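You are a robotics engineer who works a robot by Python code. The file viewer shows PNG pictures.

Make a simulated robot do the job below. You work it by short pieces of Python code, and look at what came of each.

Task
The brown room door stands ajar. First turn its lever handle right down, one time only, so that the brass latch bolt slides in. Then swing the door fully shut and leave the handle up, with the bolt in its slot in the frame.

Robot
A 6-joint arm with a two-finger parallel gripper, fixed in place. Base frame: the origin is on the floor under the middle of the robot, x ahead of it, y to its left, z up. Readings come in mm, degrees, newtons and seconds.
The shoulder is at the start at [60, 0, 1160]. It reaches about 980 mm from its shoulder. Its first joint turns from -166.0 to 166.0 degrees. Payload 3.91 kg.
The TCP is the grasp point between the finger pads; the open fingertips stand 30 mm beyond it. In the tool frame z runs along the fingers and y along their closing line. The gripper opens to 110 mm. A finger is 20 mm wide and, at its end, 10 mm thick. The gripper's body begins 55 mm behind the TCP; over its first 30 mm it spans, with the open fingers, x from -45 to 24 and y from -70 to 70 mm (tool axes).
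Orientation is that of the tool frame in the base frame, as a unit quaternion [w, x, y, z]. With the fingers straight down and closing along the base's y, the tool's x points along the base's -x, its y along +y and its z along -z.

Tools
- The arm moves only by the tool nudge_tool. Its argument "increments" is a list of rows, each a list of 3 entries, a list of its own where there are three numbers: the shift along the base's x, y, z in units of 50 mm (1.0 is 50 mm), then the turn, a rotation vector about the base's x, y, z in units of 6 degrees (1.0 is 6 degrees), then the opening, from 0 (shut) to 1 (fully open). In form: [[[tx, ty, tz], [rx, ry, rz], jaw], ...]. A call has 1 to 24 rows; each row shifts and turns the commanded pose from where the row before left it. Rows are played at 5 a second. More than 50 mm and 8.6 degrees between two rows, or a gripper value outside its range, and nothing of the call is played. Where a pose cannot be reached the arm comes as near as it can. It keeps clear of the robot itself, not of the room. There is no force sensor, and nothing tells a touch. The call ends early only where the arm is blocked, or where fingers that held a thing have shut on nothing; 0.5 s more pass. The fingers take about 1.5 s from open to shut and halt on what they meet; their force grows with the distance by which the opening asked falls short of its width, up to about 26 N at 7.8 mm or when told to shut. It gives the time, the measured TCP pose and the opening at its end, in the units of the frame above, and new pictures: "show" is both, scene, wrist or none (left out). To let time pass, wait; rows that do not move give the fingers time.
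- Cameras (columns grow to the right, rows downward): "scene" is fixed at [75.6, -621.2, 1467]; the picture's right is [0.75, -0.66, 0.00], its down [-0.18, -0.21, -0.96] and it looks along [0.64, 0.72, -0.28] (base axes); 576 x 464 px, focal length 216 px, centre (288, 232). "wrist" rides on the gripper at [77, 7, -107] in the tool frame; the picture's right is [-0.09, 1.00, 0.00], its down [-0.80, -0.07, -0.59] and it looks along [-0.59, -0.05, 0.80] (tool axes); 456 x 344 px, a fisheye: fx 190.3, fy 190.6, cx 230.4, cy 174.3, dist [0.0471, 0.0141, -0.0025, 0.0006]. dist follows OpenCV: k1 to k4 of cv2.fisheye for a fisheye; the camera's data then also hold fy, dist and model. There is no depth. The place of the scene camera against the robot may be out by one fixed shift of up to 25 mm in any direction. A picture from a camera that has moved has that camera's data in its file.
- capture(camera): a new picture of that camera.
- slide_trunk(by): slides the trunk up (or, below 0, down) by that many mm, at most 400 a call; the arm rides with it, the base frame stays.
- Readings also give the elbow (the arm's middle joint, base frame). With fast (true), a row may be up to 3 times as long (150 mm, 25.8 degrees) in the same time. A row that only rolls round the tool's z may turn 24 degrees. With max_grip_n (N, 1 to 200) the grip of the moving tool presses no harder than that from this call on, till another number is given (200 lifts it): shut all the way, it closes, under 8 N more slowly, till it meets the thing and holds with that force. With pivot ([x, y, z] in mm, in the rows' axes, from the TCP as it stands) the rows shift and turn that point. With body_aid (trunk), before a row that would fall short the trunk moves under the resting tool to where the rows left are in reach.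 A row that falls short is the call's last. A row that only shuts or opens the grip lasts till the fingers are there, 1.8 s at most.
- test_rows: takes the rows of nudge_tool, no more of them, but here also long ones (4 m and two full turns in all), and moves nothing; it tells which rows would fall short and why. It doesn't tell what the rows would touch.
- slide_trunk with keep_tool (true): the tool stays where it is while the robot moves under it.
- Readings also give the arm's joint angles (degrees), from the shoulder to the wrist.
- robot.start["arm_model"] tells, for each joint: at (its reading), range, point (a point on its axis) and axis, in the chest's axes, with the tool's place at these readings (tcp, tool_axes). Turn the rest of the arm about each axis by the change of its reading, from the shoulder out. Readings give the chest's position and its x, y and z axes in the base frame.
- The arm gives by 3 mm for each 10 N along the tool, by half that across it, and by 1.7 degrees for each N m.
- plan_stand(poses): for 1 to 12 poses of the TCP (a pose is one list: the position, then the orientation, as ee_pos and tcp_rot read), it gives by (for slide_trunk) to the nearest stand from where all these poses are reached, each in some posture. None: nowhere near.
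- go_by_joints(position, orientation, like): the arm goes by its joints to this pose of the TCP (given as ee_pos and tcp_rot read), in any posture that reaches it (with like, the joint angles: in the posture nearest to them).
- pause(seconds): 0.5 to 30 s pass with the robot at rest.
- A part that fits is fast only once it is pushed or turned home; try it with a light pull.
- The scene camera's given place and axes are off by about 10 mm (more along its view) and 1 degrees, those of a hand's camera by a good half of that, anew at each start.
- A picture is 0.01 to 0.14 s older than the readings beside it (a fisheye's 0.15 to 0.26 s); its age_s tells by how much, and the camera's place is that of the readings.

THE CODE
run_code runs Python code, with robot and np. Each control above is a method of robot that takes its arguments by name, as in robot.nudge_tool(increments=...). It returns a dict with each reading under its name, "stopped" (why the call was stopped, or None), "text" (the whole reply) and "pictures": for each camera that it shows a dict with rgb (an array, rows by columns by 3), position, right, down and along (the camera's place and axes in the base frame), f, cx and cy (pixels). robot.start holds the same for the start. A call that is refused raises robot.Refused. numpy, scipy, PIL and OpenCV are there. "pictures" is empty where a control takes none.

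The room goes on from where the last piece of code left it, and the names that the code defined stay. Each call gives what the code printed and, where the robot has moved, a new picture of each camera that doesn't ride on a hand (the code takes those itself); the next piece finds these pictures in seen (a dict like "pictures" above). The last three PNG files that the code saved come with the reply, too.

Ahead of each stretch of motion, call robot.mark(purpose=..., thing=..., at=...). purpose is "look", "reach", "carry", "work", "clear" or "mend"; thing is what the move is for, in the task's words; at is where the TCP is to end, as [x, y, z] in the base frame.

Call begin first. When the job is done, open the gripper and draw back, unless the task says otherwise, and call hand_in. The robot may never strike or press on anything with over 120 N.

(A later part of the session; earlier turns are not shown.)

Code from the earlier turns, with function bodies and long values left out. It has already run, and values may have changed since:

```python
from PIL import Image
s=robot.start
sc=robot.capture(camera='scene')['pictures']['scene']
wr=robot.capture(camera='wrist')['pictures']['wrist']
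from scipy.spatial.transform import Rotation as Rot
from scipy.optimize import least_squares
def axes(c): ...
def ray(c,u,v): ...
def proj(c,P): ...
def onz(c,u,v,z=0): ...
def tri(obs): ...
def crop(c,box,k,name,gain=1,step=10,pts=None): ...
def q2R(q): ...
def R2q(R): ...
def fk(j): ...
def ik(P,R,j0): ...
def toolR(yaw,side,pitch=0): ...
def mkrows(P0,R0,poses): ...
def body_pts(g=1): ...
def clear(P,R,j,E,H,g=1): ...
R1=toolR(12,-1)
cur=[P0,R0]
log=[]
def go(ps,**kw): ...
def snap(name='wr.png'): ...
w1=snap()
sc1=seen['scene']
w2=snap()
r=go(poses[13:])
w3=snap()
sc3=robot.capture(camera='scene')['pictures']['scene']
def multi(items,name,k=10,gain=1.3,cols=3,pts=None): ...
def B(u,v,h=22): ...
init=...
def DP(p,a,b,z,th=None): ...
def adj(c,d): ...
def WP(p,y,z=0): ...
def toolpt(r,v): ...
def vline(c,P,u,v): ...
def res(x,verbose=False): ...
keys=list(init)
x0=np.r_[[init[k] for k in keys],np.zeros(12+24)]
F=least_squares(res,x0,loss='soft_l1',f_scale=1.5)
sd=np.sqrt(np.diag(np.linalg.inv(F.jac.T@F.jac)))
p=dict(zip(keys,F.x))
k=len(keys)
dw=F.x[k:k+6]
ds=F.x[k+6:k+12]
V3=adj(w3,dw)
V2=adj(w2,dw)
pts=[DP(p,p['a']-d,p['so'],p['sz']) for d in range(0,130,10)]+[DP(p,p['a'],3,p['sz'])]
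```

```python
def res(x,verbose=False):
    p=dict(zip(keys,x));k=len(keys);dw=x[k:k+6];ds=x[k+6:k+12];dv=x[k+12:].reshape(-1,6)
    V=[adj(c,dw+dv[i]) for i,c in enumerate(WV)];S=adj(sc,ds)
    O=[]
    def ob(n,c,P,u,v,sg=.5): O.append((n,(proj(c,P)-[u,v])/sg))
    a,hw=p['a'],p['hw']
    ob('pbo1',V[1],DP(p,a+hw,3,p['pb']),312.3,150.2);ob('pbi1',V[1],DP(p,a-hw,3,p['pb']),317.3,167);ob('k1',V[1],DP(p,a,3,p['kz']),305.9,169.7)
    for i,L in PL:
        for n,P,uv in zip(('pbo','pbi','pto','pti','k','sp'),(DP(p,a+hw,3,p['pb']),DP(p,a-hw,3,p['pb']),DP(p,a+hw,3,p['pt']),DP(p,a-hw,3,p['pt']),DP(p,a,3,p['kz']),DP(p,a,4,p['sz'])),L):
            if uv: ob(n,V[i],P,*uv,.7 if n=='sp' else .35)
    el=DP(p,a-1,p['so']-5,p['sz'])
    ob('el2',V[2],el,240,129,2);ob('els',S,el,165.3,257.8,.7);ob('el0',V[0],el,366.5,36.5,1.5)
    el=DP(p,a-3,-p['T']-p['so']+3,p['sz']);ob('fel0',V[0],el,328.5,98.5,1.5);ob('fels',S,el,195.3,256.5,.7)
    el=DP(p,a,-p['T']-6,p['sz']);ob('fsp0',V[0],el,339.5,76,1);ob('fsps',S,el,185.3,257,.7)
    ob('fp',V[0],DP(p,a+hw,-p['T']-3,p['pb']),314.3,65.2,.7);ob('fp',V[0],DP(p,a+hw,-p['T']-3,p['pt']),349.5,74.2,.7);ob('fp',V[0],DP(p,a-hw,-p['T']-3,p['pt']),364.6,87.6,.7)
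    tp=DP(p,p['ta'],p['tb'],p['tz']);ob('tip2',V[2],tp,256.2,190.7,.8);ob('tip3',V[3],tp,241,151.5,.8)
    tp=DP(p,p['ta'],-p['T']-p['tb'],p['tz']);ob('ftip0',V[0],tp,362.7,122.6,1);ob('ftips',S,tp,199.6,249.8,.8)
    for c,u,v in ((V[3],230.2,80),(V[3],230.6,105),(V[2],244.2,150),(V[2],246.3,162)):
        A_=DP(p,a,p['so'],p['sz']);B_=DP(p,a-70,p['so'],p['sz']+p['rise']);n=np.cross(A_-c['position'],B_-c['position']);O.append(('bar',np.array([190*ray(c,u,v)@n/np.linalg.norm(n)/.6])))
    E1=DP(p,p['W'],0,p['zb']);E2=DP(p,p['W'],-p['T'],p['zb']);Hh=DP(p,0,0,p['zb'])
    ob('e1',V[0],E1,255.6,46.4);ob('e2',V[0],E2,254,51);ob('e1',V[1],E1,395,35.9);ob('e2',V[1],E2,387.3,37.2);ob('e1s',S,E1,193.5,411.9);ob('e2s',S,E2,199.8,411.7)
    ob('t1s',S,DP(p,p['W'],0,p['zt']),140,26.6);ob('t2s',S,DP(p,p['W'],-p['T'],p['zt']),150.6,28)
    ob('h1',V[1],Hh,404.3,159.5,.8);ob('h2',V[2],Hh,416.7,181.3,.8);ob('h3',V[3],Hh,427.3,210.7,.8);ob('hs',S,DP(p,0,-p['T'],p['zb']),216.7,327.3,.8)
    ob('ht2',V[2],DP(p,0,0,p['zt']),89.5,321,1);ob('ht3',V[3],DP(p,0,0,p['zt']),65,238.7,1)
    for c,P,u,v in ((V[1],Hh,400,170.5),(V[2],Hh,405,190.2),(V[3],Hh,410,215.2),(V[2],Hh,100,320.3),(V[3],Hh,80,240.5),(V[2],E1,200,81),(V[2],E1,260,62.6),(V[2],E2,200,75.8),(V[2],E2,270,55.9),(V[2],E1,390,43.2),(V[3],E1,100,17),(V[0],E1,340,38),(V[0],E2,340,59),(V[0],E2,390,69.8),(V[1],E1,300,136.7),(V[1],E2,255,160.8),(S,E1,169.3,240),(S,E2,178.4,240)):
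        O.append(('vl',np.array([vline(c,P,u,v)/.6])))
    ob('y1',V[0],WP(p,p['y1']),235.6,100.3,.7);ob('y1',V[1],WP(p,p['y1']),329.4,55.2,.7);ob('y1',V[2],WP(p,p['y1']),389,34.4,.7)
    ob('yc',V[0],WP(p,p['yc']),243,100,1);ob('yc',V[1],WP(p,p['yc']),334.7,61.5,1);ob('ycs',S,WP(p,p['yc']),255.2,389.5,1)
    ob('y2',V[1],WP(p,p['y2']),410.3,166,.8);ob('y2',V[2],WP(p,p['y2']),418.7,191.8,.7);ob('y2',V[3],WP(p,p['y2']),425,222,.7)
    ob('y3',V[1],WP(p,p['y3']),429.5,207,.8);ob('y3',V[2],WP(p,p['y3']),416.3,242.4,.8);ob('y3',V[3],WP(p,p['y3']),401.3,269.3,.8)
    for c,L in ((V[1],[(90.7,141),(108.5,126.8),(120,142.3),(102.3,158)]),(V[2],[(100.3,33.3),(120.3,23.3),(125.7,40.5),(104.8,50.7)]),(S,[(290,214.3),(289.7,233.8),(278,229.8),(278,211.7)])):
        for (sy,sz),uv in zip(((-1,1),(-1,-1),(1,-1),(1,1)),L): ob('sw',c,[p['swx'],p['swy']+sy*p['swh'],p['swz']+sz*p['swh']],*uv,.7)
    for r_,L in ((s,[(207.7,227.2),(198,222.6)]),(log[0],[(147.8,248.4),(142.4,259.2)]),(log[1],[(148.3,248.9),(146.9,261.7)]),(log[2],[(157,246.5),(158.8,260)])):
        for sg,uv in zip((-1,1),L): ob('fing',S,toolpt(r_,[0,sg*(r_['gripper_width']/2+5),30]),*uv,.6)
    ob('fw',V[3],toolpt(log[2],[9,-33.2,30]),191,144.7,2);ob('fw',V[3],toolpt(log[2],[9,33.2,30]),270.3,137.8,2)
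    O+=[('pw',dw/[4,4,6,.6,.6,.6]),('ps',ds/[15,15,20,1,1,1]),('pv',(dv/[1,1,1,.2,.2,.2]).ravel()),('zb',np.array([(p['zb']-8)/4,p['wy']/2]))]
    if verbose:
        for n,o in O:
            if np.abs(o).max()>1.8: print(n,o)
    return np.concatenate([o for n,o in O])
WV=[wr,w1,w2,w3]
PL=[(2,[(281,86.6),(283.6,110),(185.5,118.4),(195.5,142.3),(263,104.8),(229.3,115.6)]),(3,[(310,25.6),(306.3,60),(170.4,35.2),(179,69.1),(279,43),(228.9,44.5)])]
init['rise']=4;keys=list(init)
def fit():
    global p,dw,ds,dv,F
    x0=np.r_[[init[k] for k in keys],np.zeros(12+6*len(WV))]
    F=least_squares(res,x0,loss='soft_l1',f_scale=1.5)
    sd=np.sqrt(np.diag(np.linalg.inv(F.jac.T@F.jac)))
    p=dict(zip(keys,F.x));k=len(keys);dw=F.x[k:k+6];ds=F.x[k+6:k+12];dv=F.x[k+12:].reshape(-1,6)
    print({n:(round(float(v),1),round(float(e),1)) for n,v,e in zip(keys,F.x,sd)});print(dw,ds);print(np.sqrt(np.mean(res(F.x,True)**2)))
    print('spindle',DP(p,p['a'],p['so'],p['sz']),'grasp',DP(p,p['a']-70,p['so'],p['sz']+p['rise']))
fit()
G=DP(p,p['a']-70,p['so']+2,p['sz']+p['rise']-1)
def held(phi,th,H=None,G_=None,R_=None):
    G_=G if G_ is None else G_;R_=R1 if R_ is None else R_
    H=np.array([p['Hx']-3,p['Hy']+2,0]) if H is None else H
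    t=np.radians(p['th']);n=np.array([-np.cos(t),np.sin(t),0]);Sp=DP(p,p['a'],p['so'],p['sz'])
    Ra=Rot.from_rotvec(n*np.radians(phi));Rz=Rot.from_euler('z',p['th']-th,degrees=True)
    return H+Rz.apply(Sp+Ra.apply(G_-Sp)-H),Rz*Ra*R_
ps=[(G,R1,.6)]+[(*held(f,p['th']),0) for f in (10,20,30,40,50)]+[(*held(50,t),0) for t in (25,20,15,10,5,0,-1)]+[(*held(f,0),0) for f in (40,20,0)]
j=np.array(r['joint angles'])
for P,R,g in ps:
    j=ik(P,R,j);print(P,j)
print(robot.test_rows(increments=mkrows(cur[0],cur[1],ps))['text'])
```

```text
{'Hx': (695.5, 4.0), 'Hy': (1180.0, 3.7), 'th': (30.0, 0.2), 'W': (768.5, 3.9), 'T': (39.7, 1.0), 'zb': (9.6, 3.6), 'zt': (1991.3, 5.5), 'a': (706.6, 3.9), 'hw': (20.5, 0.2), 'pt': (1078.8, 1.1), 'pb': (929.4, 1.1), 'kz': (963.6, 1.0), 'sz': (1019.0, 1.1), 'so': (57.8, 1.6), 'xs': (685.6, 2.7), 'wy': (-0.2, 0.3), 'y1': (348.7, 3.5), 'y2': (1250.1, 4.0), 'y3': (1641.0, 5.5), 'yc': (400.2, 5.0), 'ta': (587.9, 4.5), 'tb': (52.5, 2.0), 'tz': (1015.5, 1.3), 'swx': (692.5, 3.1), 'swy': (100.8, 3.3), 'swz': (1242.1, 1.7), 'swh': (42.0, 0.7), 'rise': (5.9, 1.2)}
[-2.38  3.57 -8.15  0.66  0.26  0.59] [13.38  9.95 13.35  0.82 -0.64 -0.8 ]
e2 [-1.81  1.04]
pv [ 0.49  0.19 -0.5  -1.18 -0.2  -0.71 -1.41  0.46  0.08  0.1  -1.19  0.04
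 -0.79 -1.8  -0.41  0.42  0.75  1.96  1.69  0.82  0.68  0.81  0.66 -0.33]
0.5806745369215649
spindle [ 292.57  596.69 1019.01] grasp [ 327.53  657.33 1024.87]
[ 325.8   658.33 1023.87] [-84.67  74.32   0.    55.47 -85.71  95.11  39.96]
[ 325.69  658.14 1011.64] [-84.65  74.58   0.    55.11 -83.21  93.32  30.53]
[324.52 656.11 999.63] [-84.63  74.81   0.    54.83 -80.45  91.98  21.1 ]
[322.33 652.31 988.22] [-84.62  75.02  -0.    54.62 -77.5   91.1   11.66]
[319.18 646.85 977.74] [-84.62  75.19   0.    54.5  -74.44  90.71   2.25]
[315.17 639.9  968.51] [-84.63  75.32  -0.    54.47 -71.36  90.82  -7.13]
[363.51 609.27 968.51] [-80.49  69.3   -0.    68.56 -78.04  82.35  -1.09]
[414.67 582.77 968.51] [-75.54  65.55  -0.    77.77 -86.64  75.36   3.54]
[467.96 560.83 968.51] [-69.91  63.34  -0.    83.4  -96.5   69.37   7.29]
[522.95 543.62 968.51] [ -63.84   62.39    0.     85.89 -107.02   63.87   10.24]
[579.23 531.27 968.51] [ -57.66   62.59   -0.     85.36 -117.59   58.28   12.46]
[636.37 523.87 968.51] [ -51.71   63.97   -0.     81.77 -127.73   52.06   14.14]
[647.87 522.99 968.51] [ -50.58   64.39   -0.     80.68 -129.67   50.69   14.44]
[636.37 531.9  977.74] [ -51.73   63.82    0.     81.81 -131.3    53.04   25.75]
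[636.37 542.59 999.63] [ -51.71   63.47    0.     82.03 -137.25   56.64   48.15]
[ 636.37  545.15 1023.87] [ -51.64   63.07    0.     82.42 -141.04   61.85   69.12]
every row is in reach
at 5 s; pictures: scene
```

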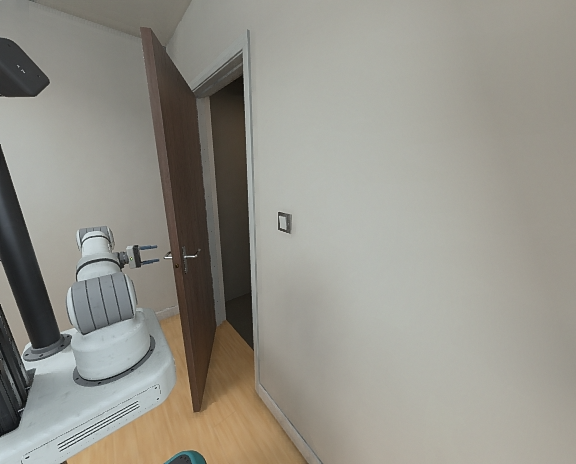

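```python
G=DP(p,p['a']-72,57,p['sz']+5);print(G)
robot.mark(purpose='reach',thing='lever handle',at=[float(v) for v in G])
Ps=cur[0].copy()
r=go([(Ps+(G-Ps)*t,R1,g) for t,g in ((.4,.52),(.78,.45),(1,.4))])
w4=snap()
sc4=robot.capture(camera='scene')['pictures']['scene']
crop(sc4,(130,230,210,285),14,'c.png',1.3,step=5)
pts=[DP(p,p['a']-d,p['so'],p['sz']+p['rise']*d/70) for d in range(0,71,10)]+[DP(p,p['a'],3,p['sz']),DP(p,p['ta'],p['tb'],p['tz'])]+[DP(p,p['a']+i*p['hw'],3,p[z]) for i in(-1,1) for z in('pt','pb')]
crop(adj(w4,dw),(100,0,380,220),5,'a.png',1.3,pts=pts)
```

```text
[ 329.19  658.68 1024.01]
clock: 5.7
ee_pos: [328.4, 659.2, 1027.2]
tcp_rot: [-0.445, 0.445, -0.549, 0.55]
gripper_width: 43.8
joint angles: [-84.4, 74.4, 0.0, 54.8, -86.0, 95.0, 39.4]
elbow: [101.8, 392.8, 1232.8]
joints allow a turn about the tool's z of: [130.0, -210.0]
trunk travel left (down, up): [-585.0, 25.0]
chest position: [-0.2, 1.6, 1159.3]
chest axes: [[1.0, 0.0003, 0.0002], [-0.0003, 1.0, -0.0002], [-0.0002, 0.0002, 1.0]]
stopped None err [-0.79  0.52  3.19] [-0.06 -0.05  0.  ]
at 6 s; pictures: scene, wr.png, c.png, a.png
```

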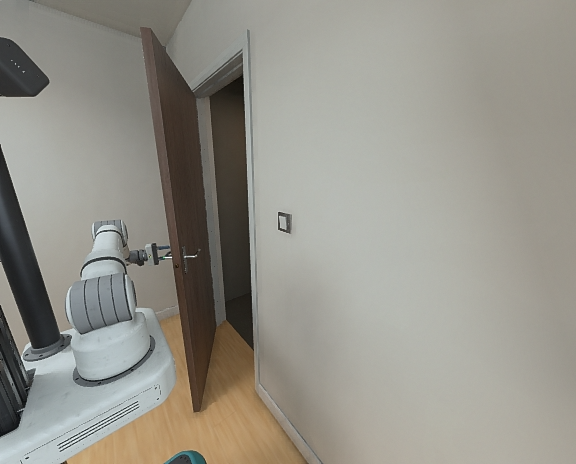

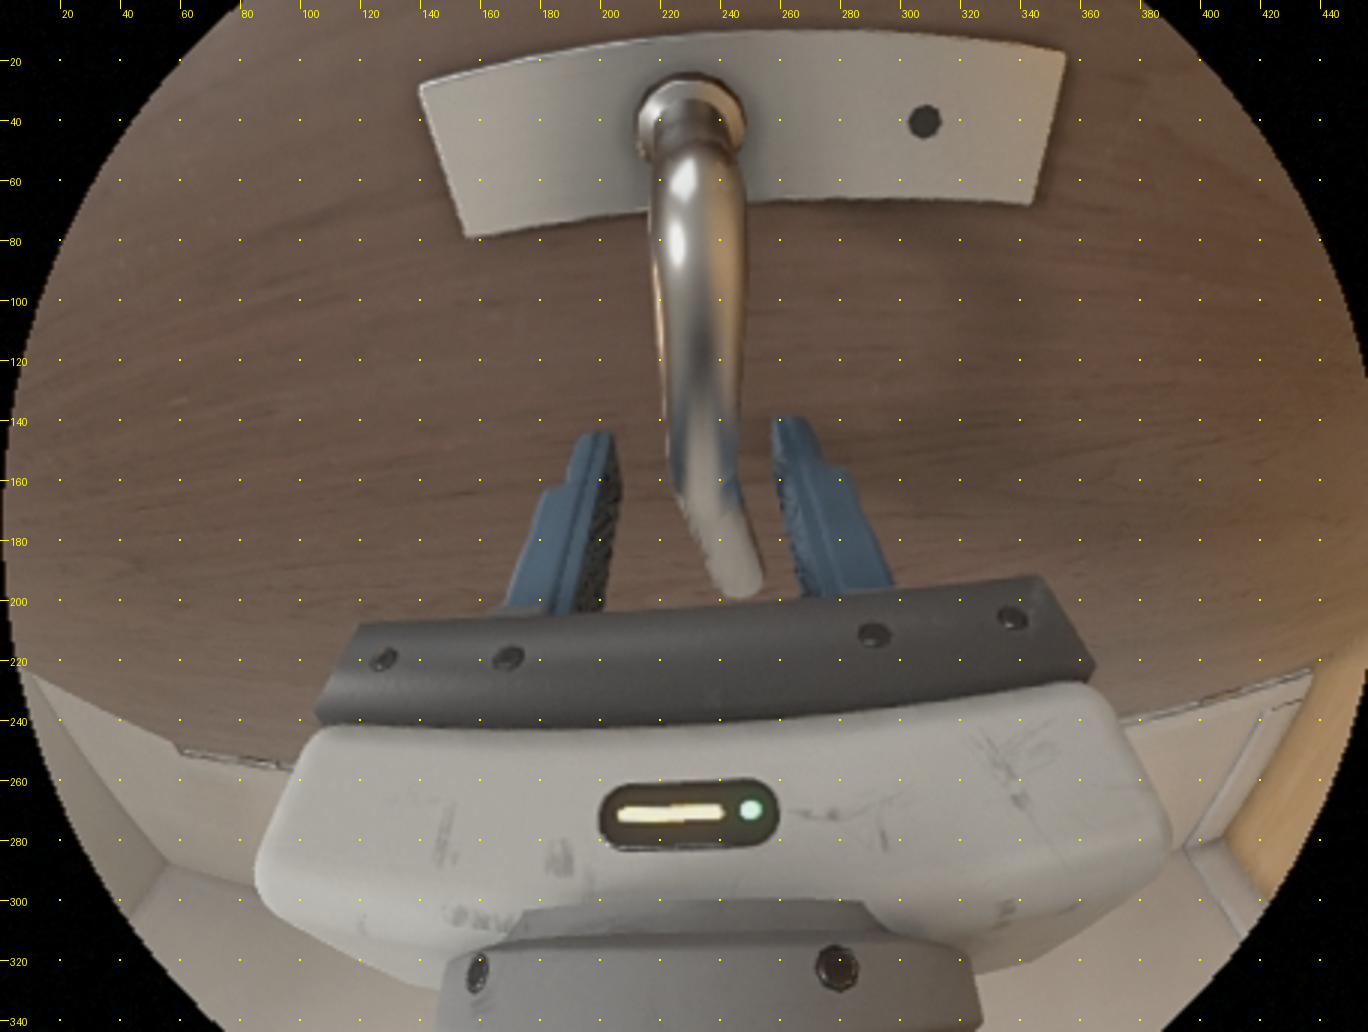

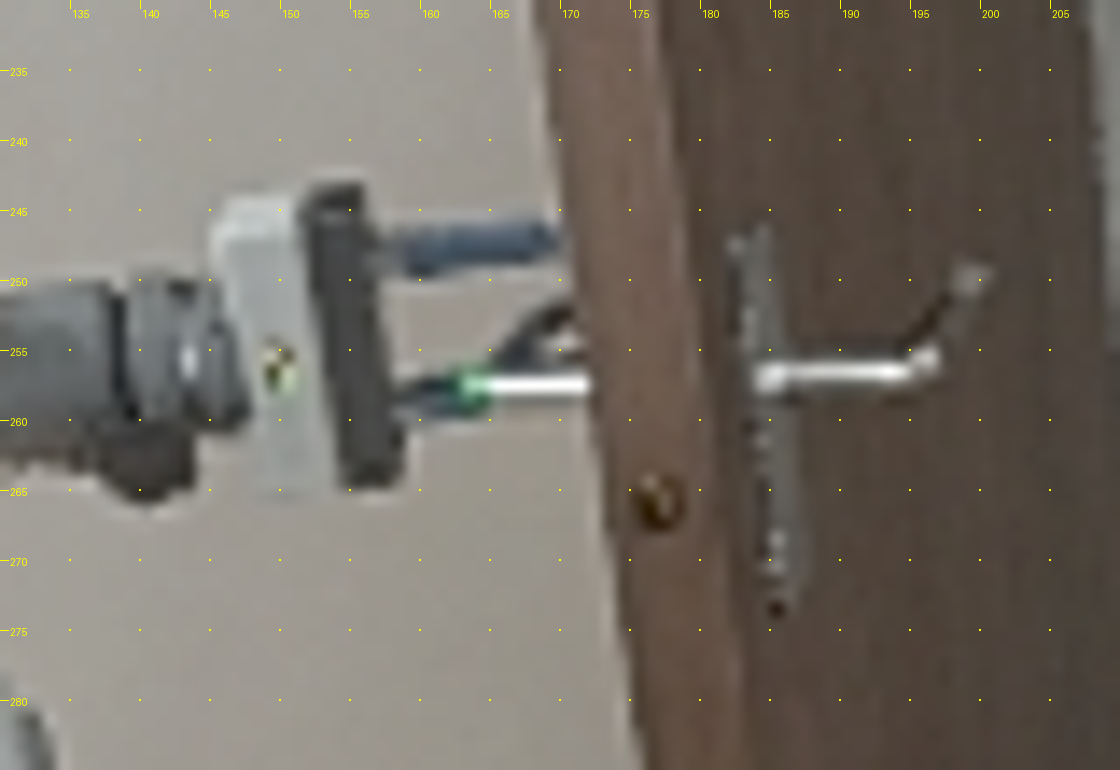

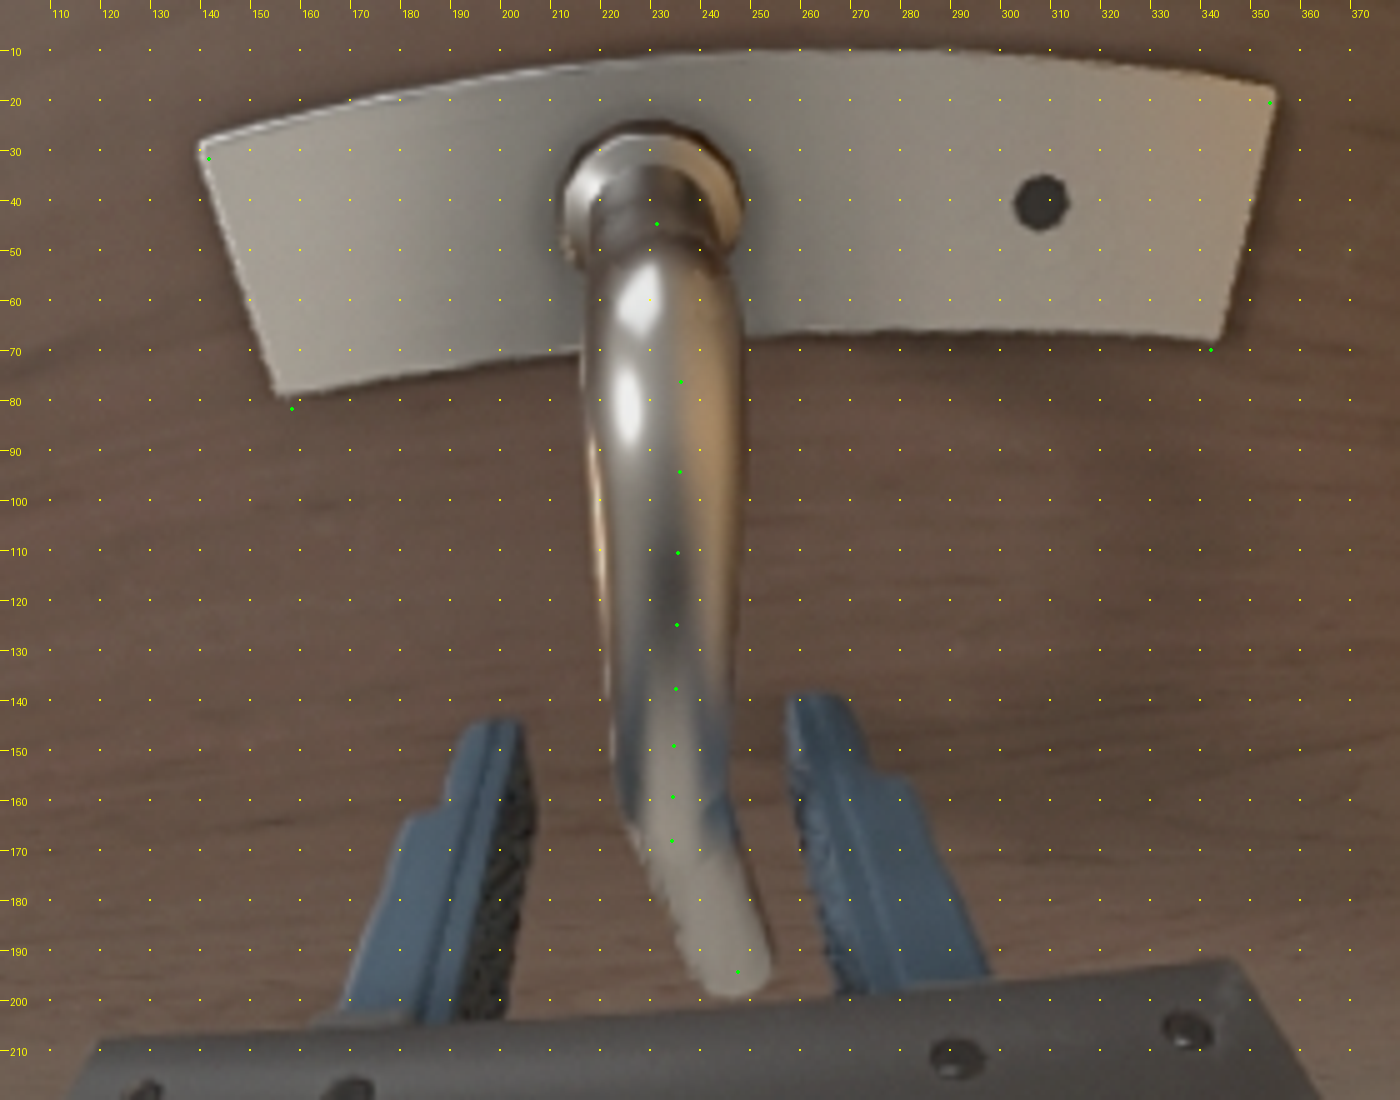

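```python
WV=[wr,w1,w2,w3,w4];PL=PL[:2]+[(4,[(355.6,17.6),(344.2,68.3),(139.4,28.8),(155.3,79.2),(308.3,40.5),(230.2,41.8)])]
fit()
print('TCP px',proj(adj(w4,dw),r['ee_pos']))
robot.mark(purpose='reach',thing='lever handle',at=[float(v) for v in G])
r=go([(cur[0],R1,0)])
w5=snap()
rg=r
```

```text
{'Hx': (694.5, 3.9), 'Hy': (1179.3, 3.6), 'th': (29.9, 0.2), 'W': (767.2, 4.0), 'T': (39.9, 1.0), 'zb': (10.3, 3.7), 'zt': (1989.8, 5.5), 'a': (705.6, 3.9), 'hw': (20.4, 0.2), 'pt': (1078.6, 1.1), 'pb': (929.5, 1.1), 'kz': (963.8, 1.0), 'sz': (1019.0, 1.0), 'so': (57.6, 1.5), 'xs': (685.6, 2.7), 'wy': (-0.2, 0.3), 'y1': (349.1, 3.4), 'y2': (1249.7, 3.9), 'y3': (1640.3, 5.4), 'yc': (400.9, 4.9), 'ta': (587.2, 4.5), 'tb': (52.2, 2.0), 'tz': (1015.4, 1.3), 'swx': (692.5, 3.1), 'swy': (102.2, 3.1), 'swz': (1241.5, 1.6), 'swh': (41.9, 0.7), 'rise': (5.7, 1.1)}
[-1.91  3.34 -7.05  0.64  0.3   0.52] [12.77  9.76 15.06  0.81 -0.66 -0.81]
pti [1.95 0.76]
e2 [-1.8   1.08]
pv [ 0.51  0.08 -0.63 -1.02 -0.14 -0.77 -1.52  0.59 -0.03  0.13 -1.22  0.27
 -1.23 -1.99 -0.79  0.39  0.68  2.28  1.24  0.7  -0.07  0.9   0.55 -0.02
  0.49  0.12  2.17 -0.15  0.11 -0.63]
0.6213171392333512
spindle [ 292.37  596.61 1019.03] grasp [ 327.31  657.26 1024.7 ]
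TCP px [230.8  170.61]
clock: 6.6
ee_pos: [330.0, 660.8, 1021.7]
tcp_rot: [-0.44, 0.45, -0.548, 0.552]
gripper_width: 18.9
joint angles: [-84.4, 74.6, 0.0, 54.7, -85.6, 94.9, 38.8]
elbow: [97.4, 395.6, 1228.2]
joints allow a turn about the tool's z of: [130.0, -210.0]
trunk travel left (down, up): [-585.0, 25.0]
chest position: [1.5, 0.4, 1160.0]
chest axes: [[1.0, 0.0003, -0.0005], [-0.0003, 1.0, -0.0011], [0.0005, 0.0011, 1.0]]
stopped None err [ 0.81  2.12 -2.31] [-0.76  0.43 -0.05]
at 7 s; pictures: scene, wr.png
```

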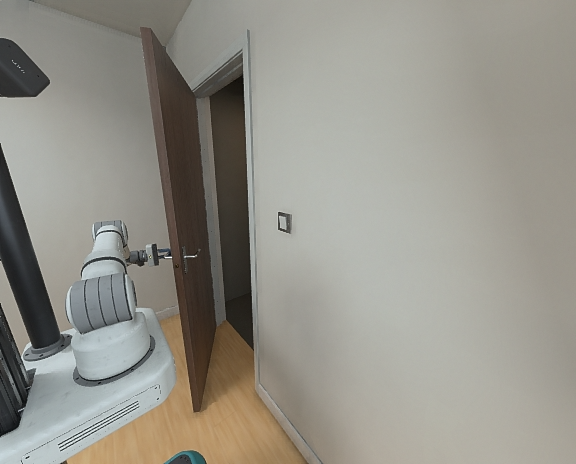

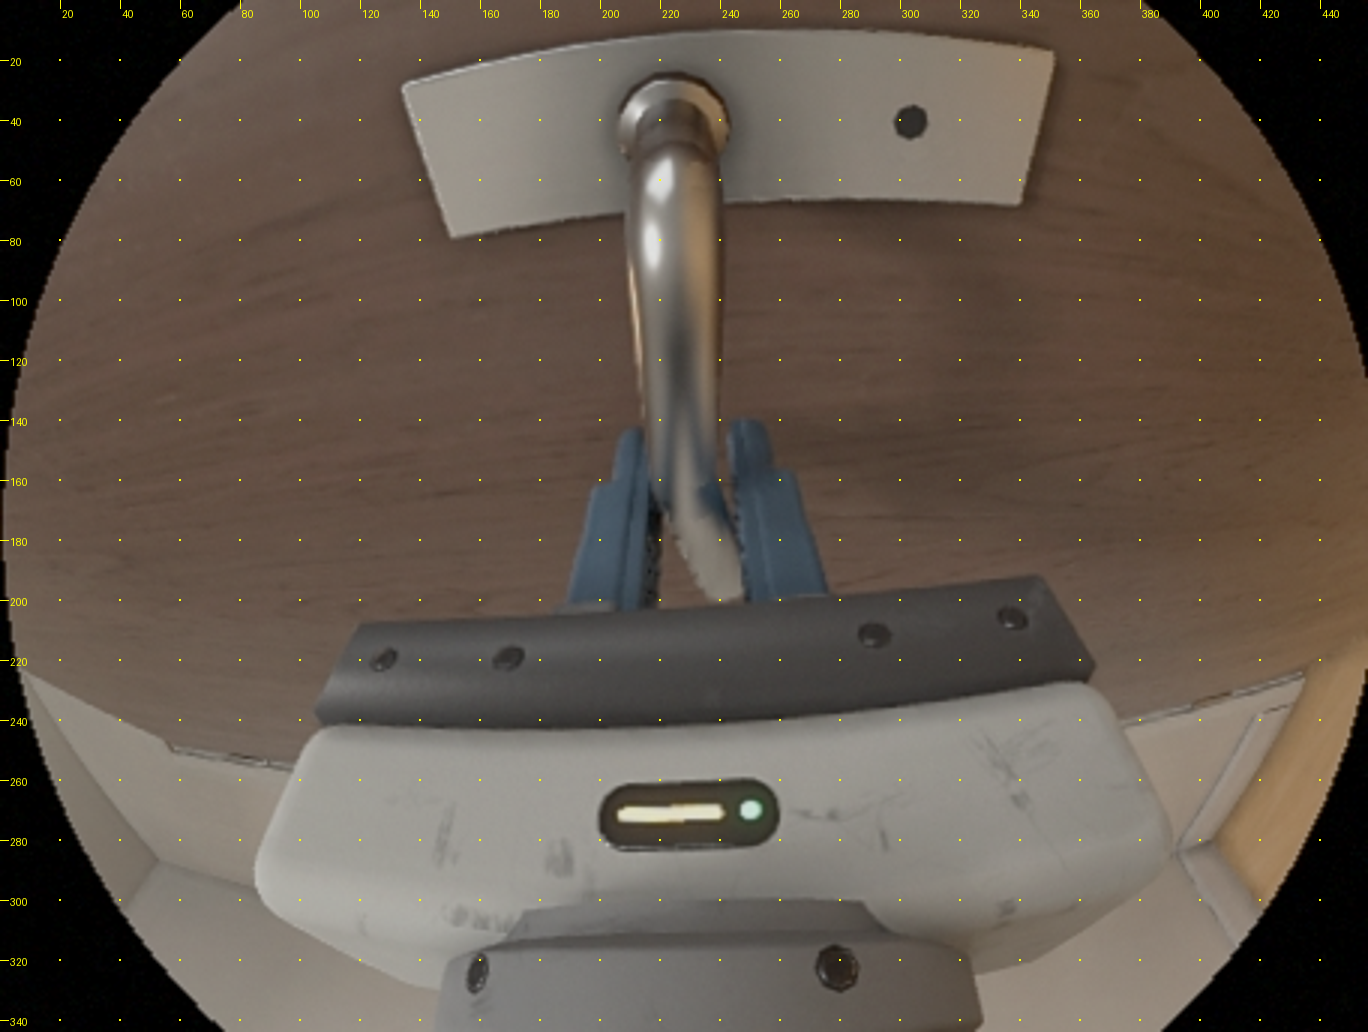

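```python
def state(r):
    # lever and door angle from the measured TCP position
    P=np.array(r['ee_pos']);Pg=np.array(rg['ee_pos'])
    f=least_squares(lambda x: held(x[0],x[1],G_=Pg)[0]-P,[20,20])
    f2=least_squares(lambda x: (held(x[0],x[1],R_=q2R(rg['tcp_rot']))[1]*q2R(r['tcp_rot']).inv()).as_rotvec(),[20,20])
    print('from pos phi,th',f.x,'resid',f.fun,'from rot',f2.x)
def scn(name='c.png',box=(130,225,215,290),k=12):
    c=robot.capture(camera='scene')['pictures']['scene'];crop(c,box,k,name,1.3,step=5);return c
th0=p['th']
robot.mark(purpose='work',thing='lever handle',at=[float(v) for v in held(42,th0)[0]])
r=go([(*held(f,th0),0) for f in (4,9,15,21,26,30)])
state(r);w6=snap();sc6=scn()
```

```text
clock: 8.1
ee_pos: [326.8, 655.7, 992.6]
tcp_rot: [-0.26, 0.603, -0.462, 0.596]
gripper_width: 15.9
joint angles: [-84.3, 74.9, 0.0, 53.9, -77.9, 90.8, 10.6]
elbow: [100.1, 394.2, 1227.5]
joints allow a turn about the tool's z of: [160.0, -180.0]
trunk travel left (down, up): [-585.0, 25.0]
chest position: [0.4, 0.9, 1159.9]
chest axes: [[1.0, 0.0002, -0.0003], [-0.0002, 1.0, -0.0005], [0.0003, 0.0005, 1.0]]
stopped None err [1.19 3.24 5.35] [-0.18  0.06  0.42]
from pos phi,th [23.19 29.96] resid [ 0.61  0.88 -0.41] from rot [29.32 29.49]
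at 8 s; pictures: scene, wr.png, c.png
```

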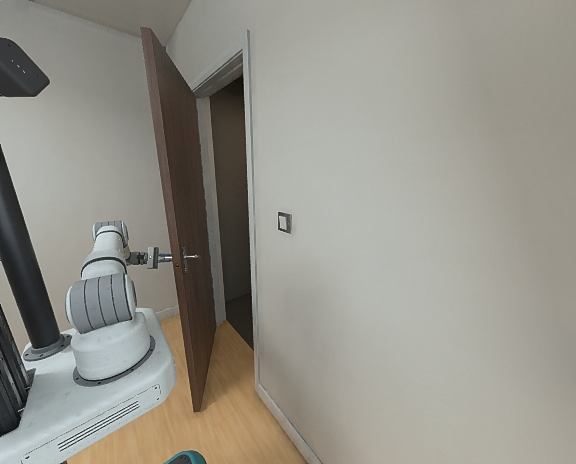

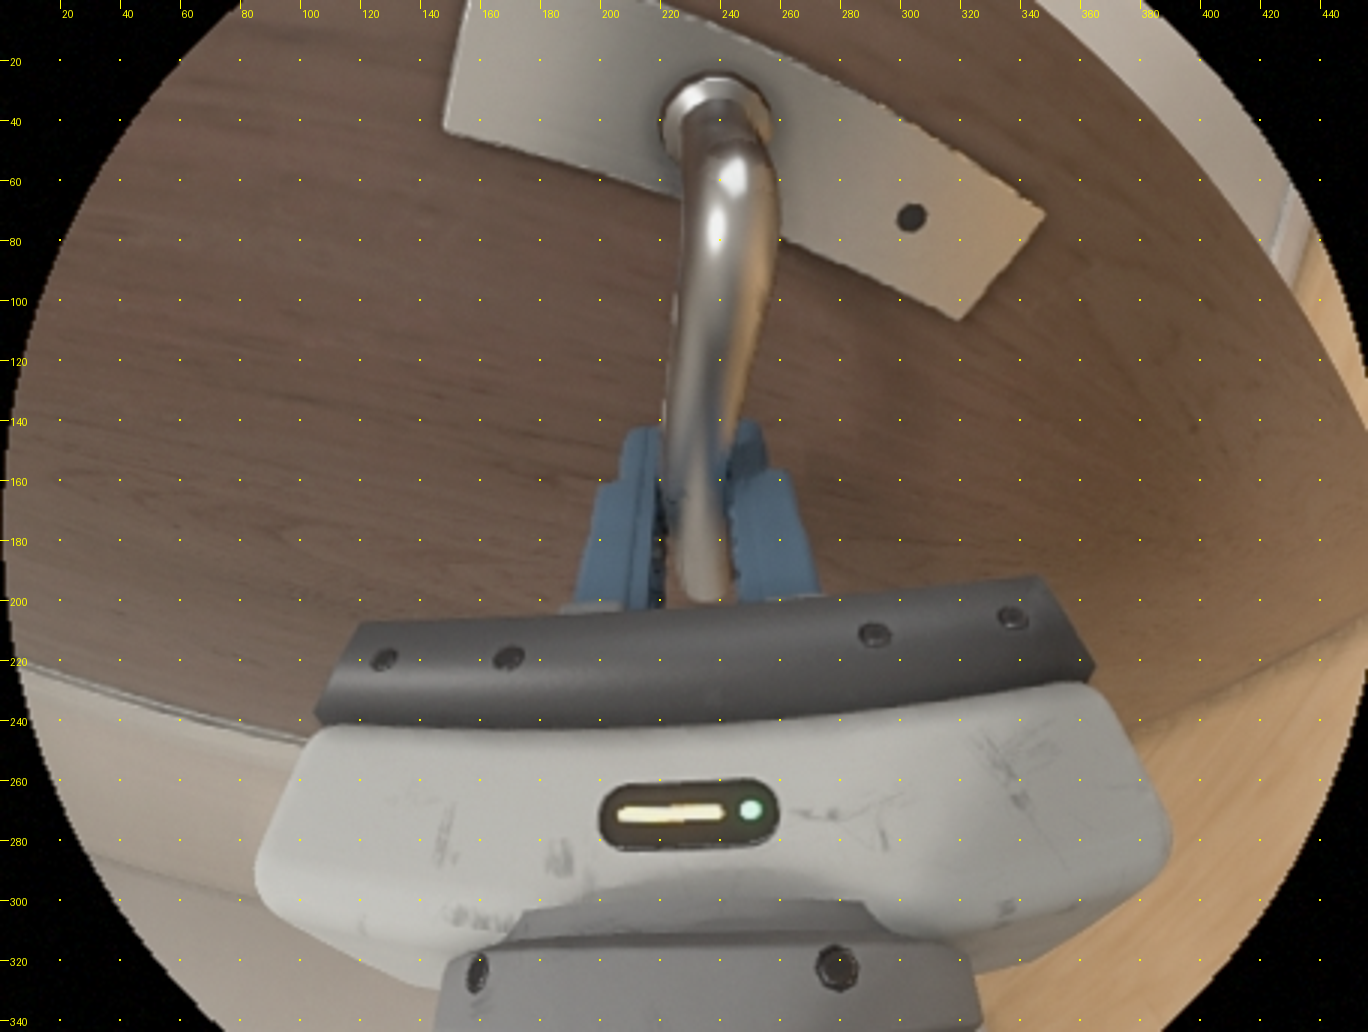

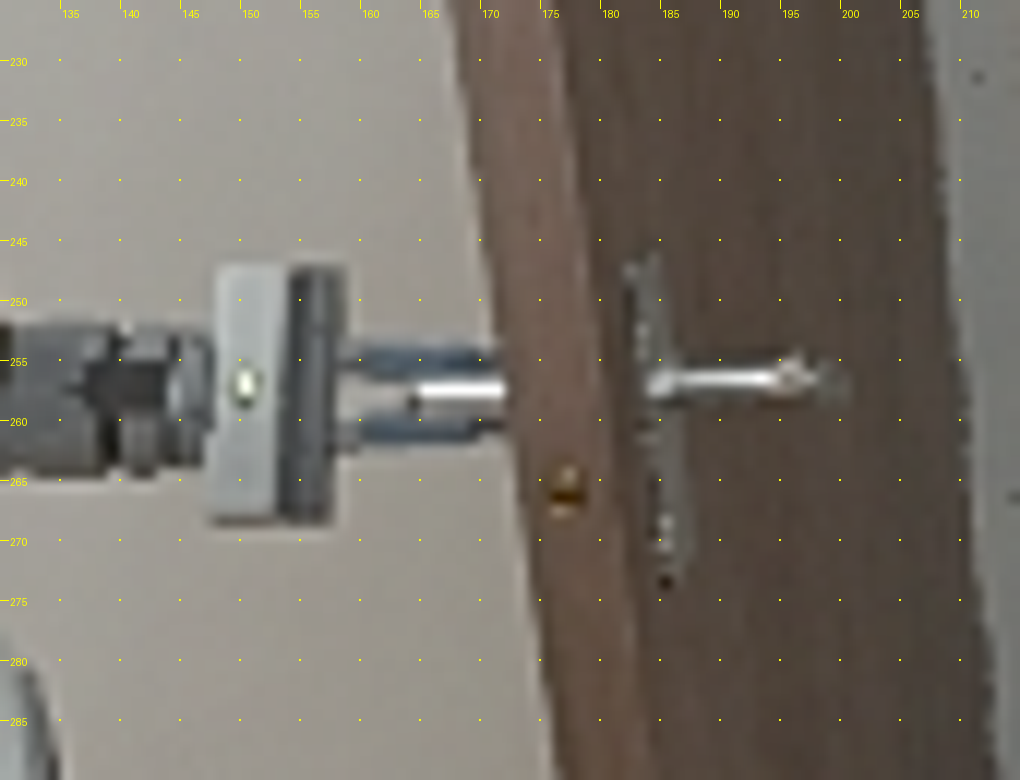

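```python
def lever(w,obs,tip,th=None):
    c0=adj(w,dw);a,hw=p['a'],p['hw']
    M=dict(pbo=(a+hw,3,p['pb']),pbi=(a-hw,3,p['pb']),pto=(a+hw,3,p['pt']),pti=(a-hw,3,p['pt']),k=(a,3,p['kz']),sp=(a,4,p['sz']))
    f=least_squares(lambda d: np.r_[np.concatenate([(proj(adj(c0,d),DP(p,*M[n],th=th))-np.array(uv)/3)/.5 for n,uv in obs.items()]),d/[4,4,4,.3,.3,.3]],np.zeros(6))
    c=adj(c0,f.x)
    def tp(x):
        ph=np.radians(x[0]);L=x[1];h=p['tz']-p['sz']
        return DP(p,a-(L*np.cos(ph)+h*np.sin(ph)),p['tb'],p['sz']+h*np.cos(ph)-L*np.sin(ph),th=th)
    g=least_squares(lambda x: np.r_[proj(c,tp(x))-np.array(tip)/3,(x[1]-118)/3],[20,118])
    print('cam corr',c['position']-c0['position'],f.x[3:],'lever',g.x)
lever(w5,dict(pbo=(1055,52),pbi=(1021,205),pto=(402,87),pti=(451,239),k=(911,122),sp=(674,125)),(723,588))
lever(w6,dict(pbo=(1047,214),pbi=(959,321),pti=(443,130),k=(912,218),sp=(716,123)),(705,588))
r=go([(*held(f,th0),0) for f in (34.5,39)])
state(r);w7=snap();sc7=scn()
```

```text
cam corr [ 1.24  0.17 -0.34] [ 0.07 -0.3   0.19] lever [ -0.28 118.79]
cam corr [3.1  0.38 0.98] [-0.15 -1.59  1.56] lever [ 19.6  118.89]
clock: 8.9
ee_pos: [324.5, 651.2, 981.9]
tcp_rot: [-0.199, 0.641, -0.433, 0.603]
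gripper_width: 15.9
joint angles: [-84.3, 75.5, 0.0, 53.0, -75.0, 90.7, 1.9]
elbow: [98.8, 396.0, 1222.4]
joints allow a turn about the tool's z of: [170.0, -170.0]
trunk travel left (down, up): [-585.0, 25.0]
chest position: [0.3, 0.6, 1159.8]
chest axes: [[1.0, 0.0002, -0.0003], [-0.0002, 1.0, -0.0002], [0.0003, 0.0002, 1.0]]
stopped None err [1.77 3.74 4.42] [-0.07  0.08  0.06]
from pos phi,th [32.43 29.93] resid [ 0.5   0.73 -0.52] from rot [38.22 29.85]
at 9 s; pictures: scene, wr.png, c.png
```

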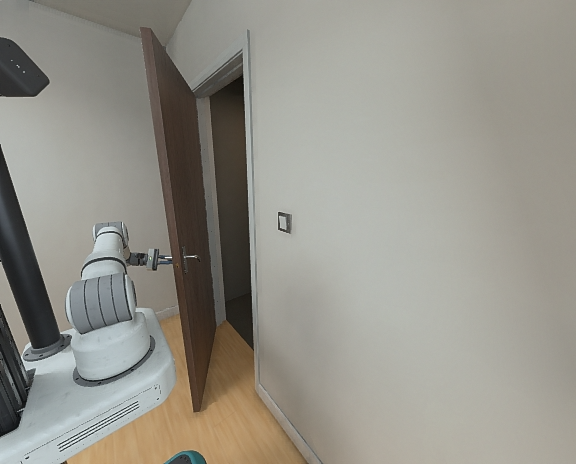

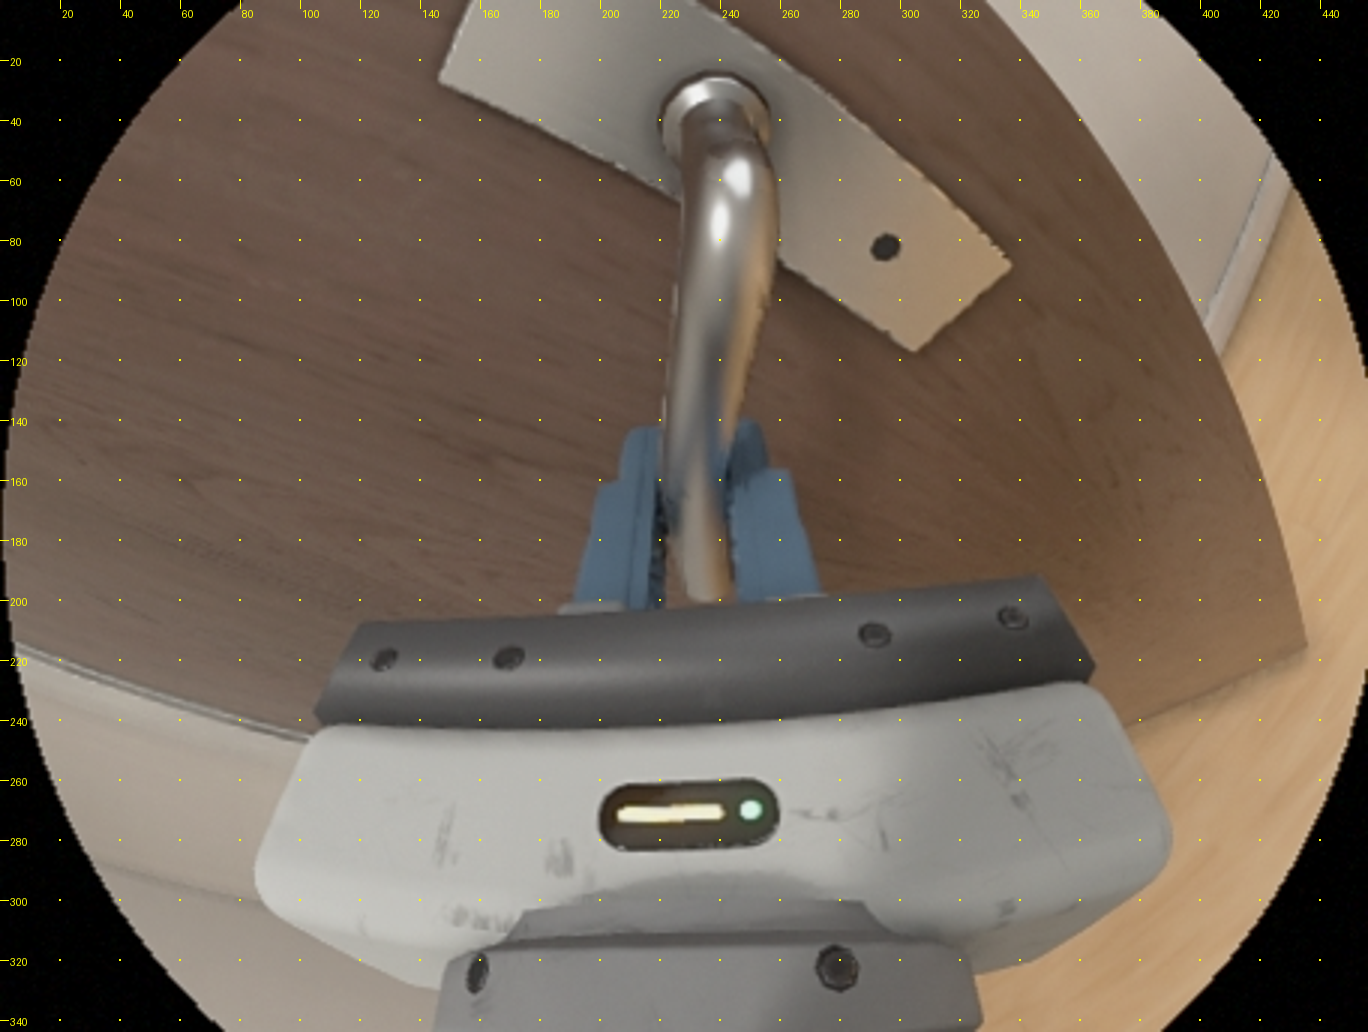

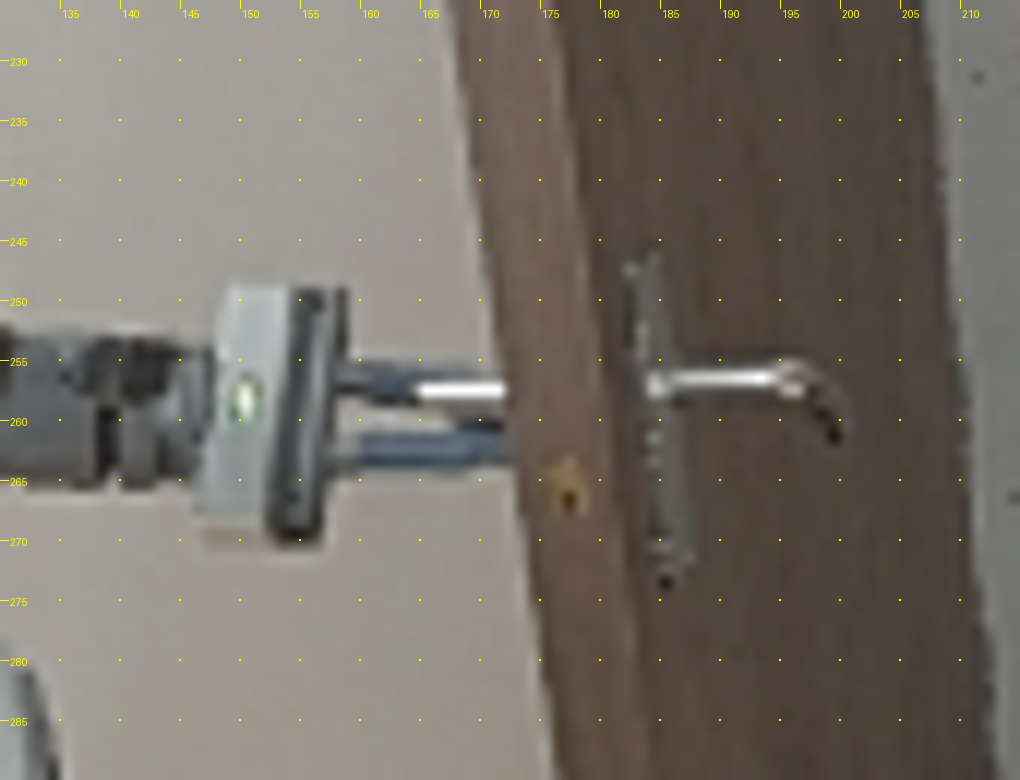

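```python
lever(w7,dict(pbo=(1013,266),pbi=(914,352),pti=(438,80),k=(886,247),sp=(716,123)),(705,588))
r=go([(*held(f,th0),0) for f in (42,45)])
state(r);w8=snap();sc8=scn()
```

```text
cam corr [3.56 0.26 0.62] [-0.13 -0.6   0.5 ] lever [ 30.19 118.59]
clock: 9.7
ee_pos: [322.0, 647.8, 975.1]
tcp_rot: [-0.158, 0.666, -0.408, 0.604]
gripper_width: 15.9
joint angles: [-84.2, 75.5, 0.0, 53.3, -73.2, 90.5, -3.7]
elbow: [98.6, 396.0, 1222.3]
joints allow a turn about the tool's z of: [170.0, -170.0]
trunk travel left (down, up): [-585.0, 25.0]
chest position: [0.4, 0.7, 1159.8]
chest axes: [[1.0, 0.0002, -0.0003], [-0.0002, 1.0, -0.0004], [0.0003, 0.0004, 1.0]]
stopped None err [1.6  4.39 3.58] [-0.22  0.22  0.27]
from pos phi,th [38.67 29.98] resid [ 0.37  0.53 -0.48] from rot [44.42 29.64]
at 10 s; pictures: scene, wr.png, c.png
```

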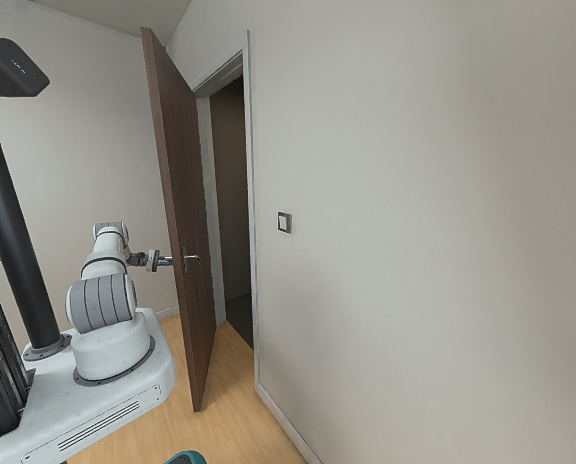

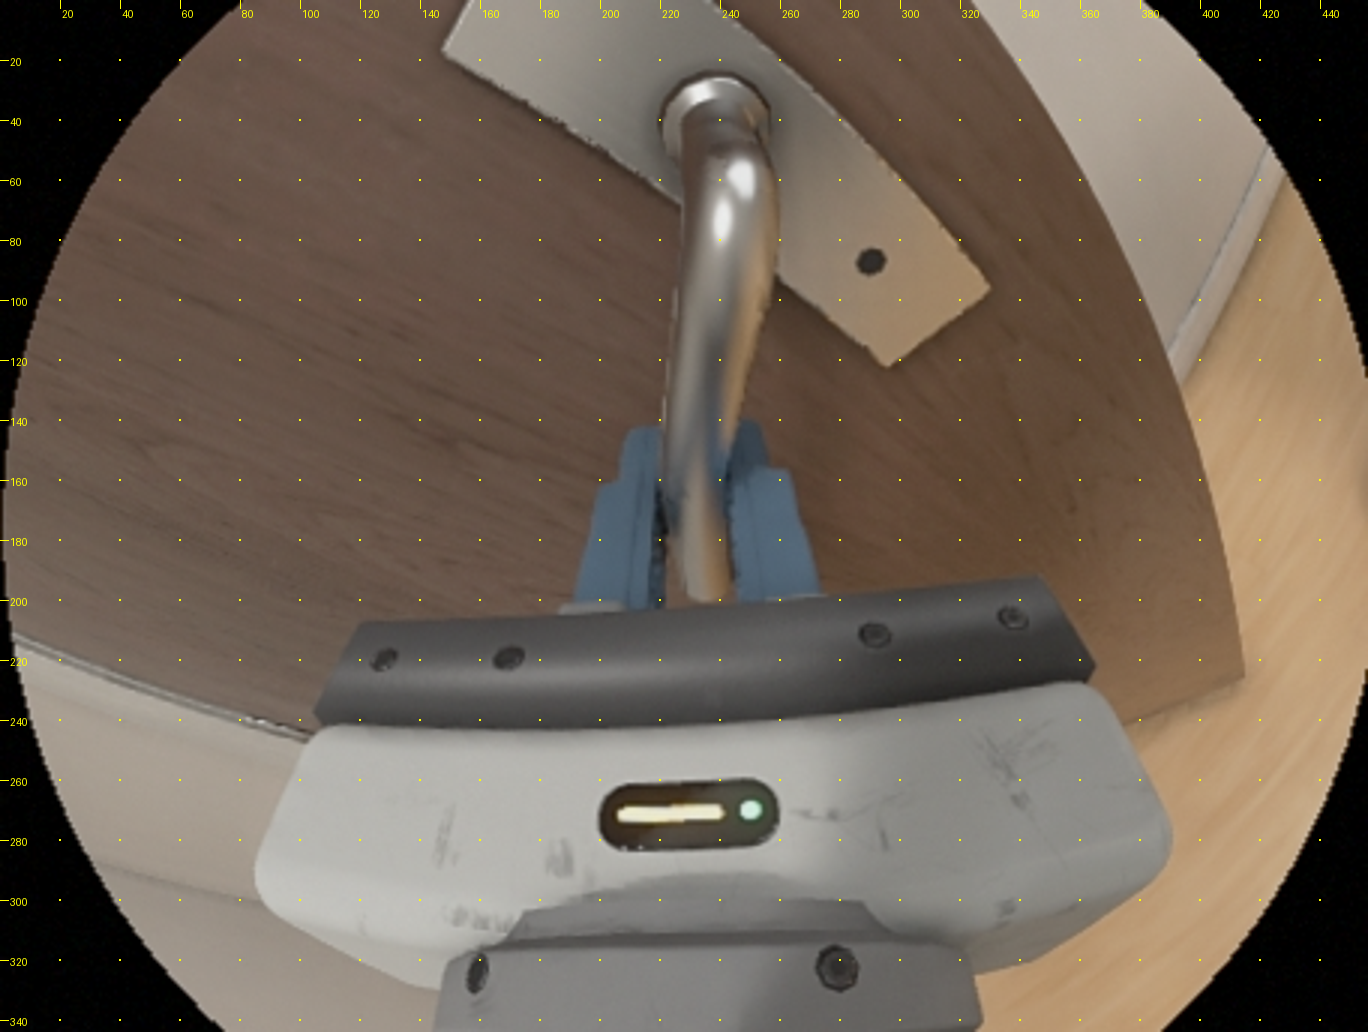

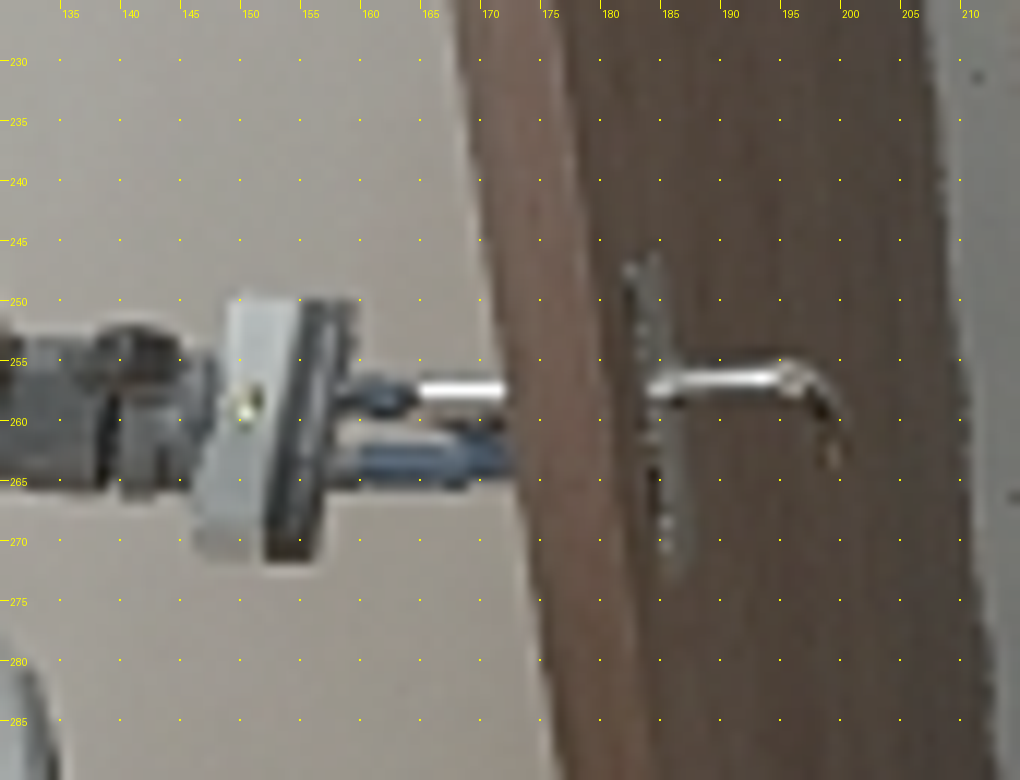

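```python
lever(w8,dict(pbo=(992,288),pbi=(887,368),pti=(442,50),k=(871,261),sp=(716,123)),(705,588))
r=go([(*held(f,th0),0) for f in (47.5,50)])
state(r);w9=snap();sc9=scn()
```

```text
cam corr [1.17 1.76 1.42] [-0.07 -0.68  0.59] lever [ 36.26 119.07]
clock: 10.3
ee_pos: [322.5, 645.2, 973.0]
tcp_rot: [-0.137, 0.678, -0.395, 0.605]
gripper_width: 15.9
joint angles: [-84.2, 75.5, 0.0, 53.3, -72.2, 90.6, -6.7]
elbow: [98.6, 396.0, 1222.3]
joints allow a turn about the tool's z of: [180.0, -160.0]
trunk travel left (down, up): [-585.0, 25.0]
chest position: [0.7, 1.3, 1159.9]
chest axes: [[1.0, 0.0002, -0.0006], [-0.0002, 1.0, -0.0009], [0.0006, 0.0009, 1.0]]
stopped None err [4.27 5.56 6.06] [ 1.36 -0.76  0.35]
from pos phi,th [40.85 29.82] resid [ 0.44  0.64 -0.62] from rot [47.57 29.57]
at 10 s; pictures: scene, wr.png, c.png
```

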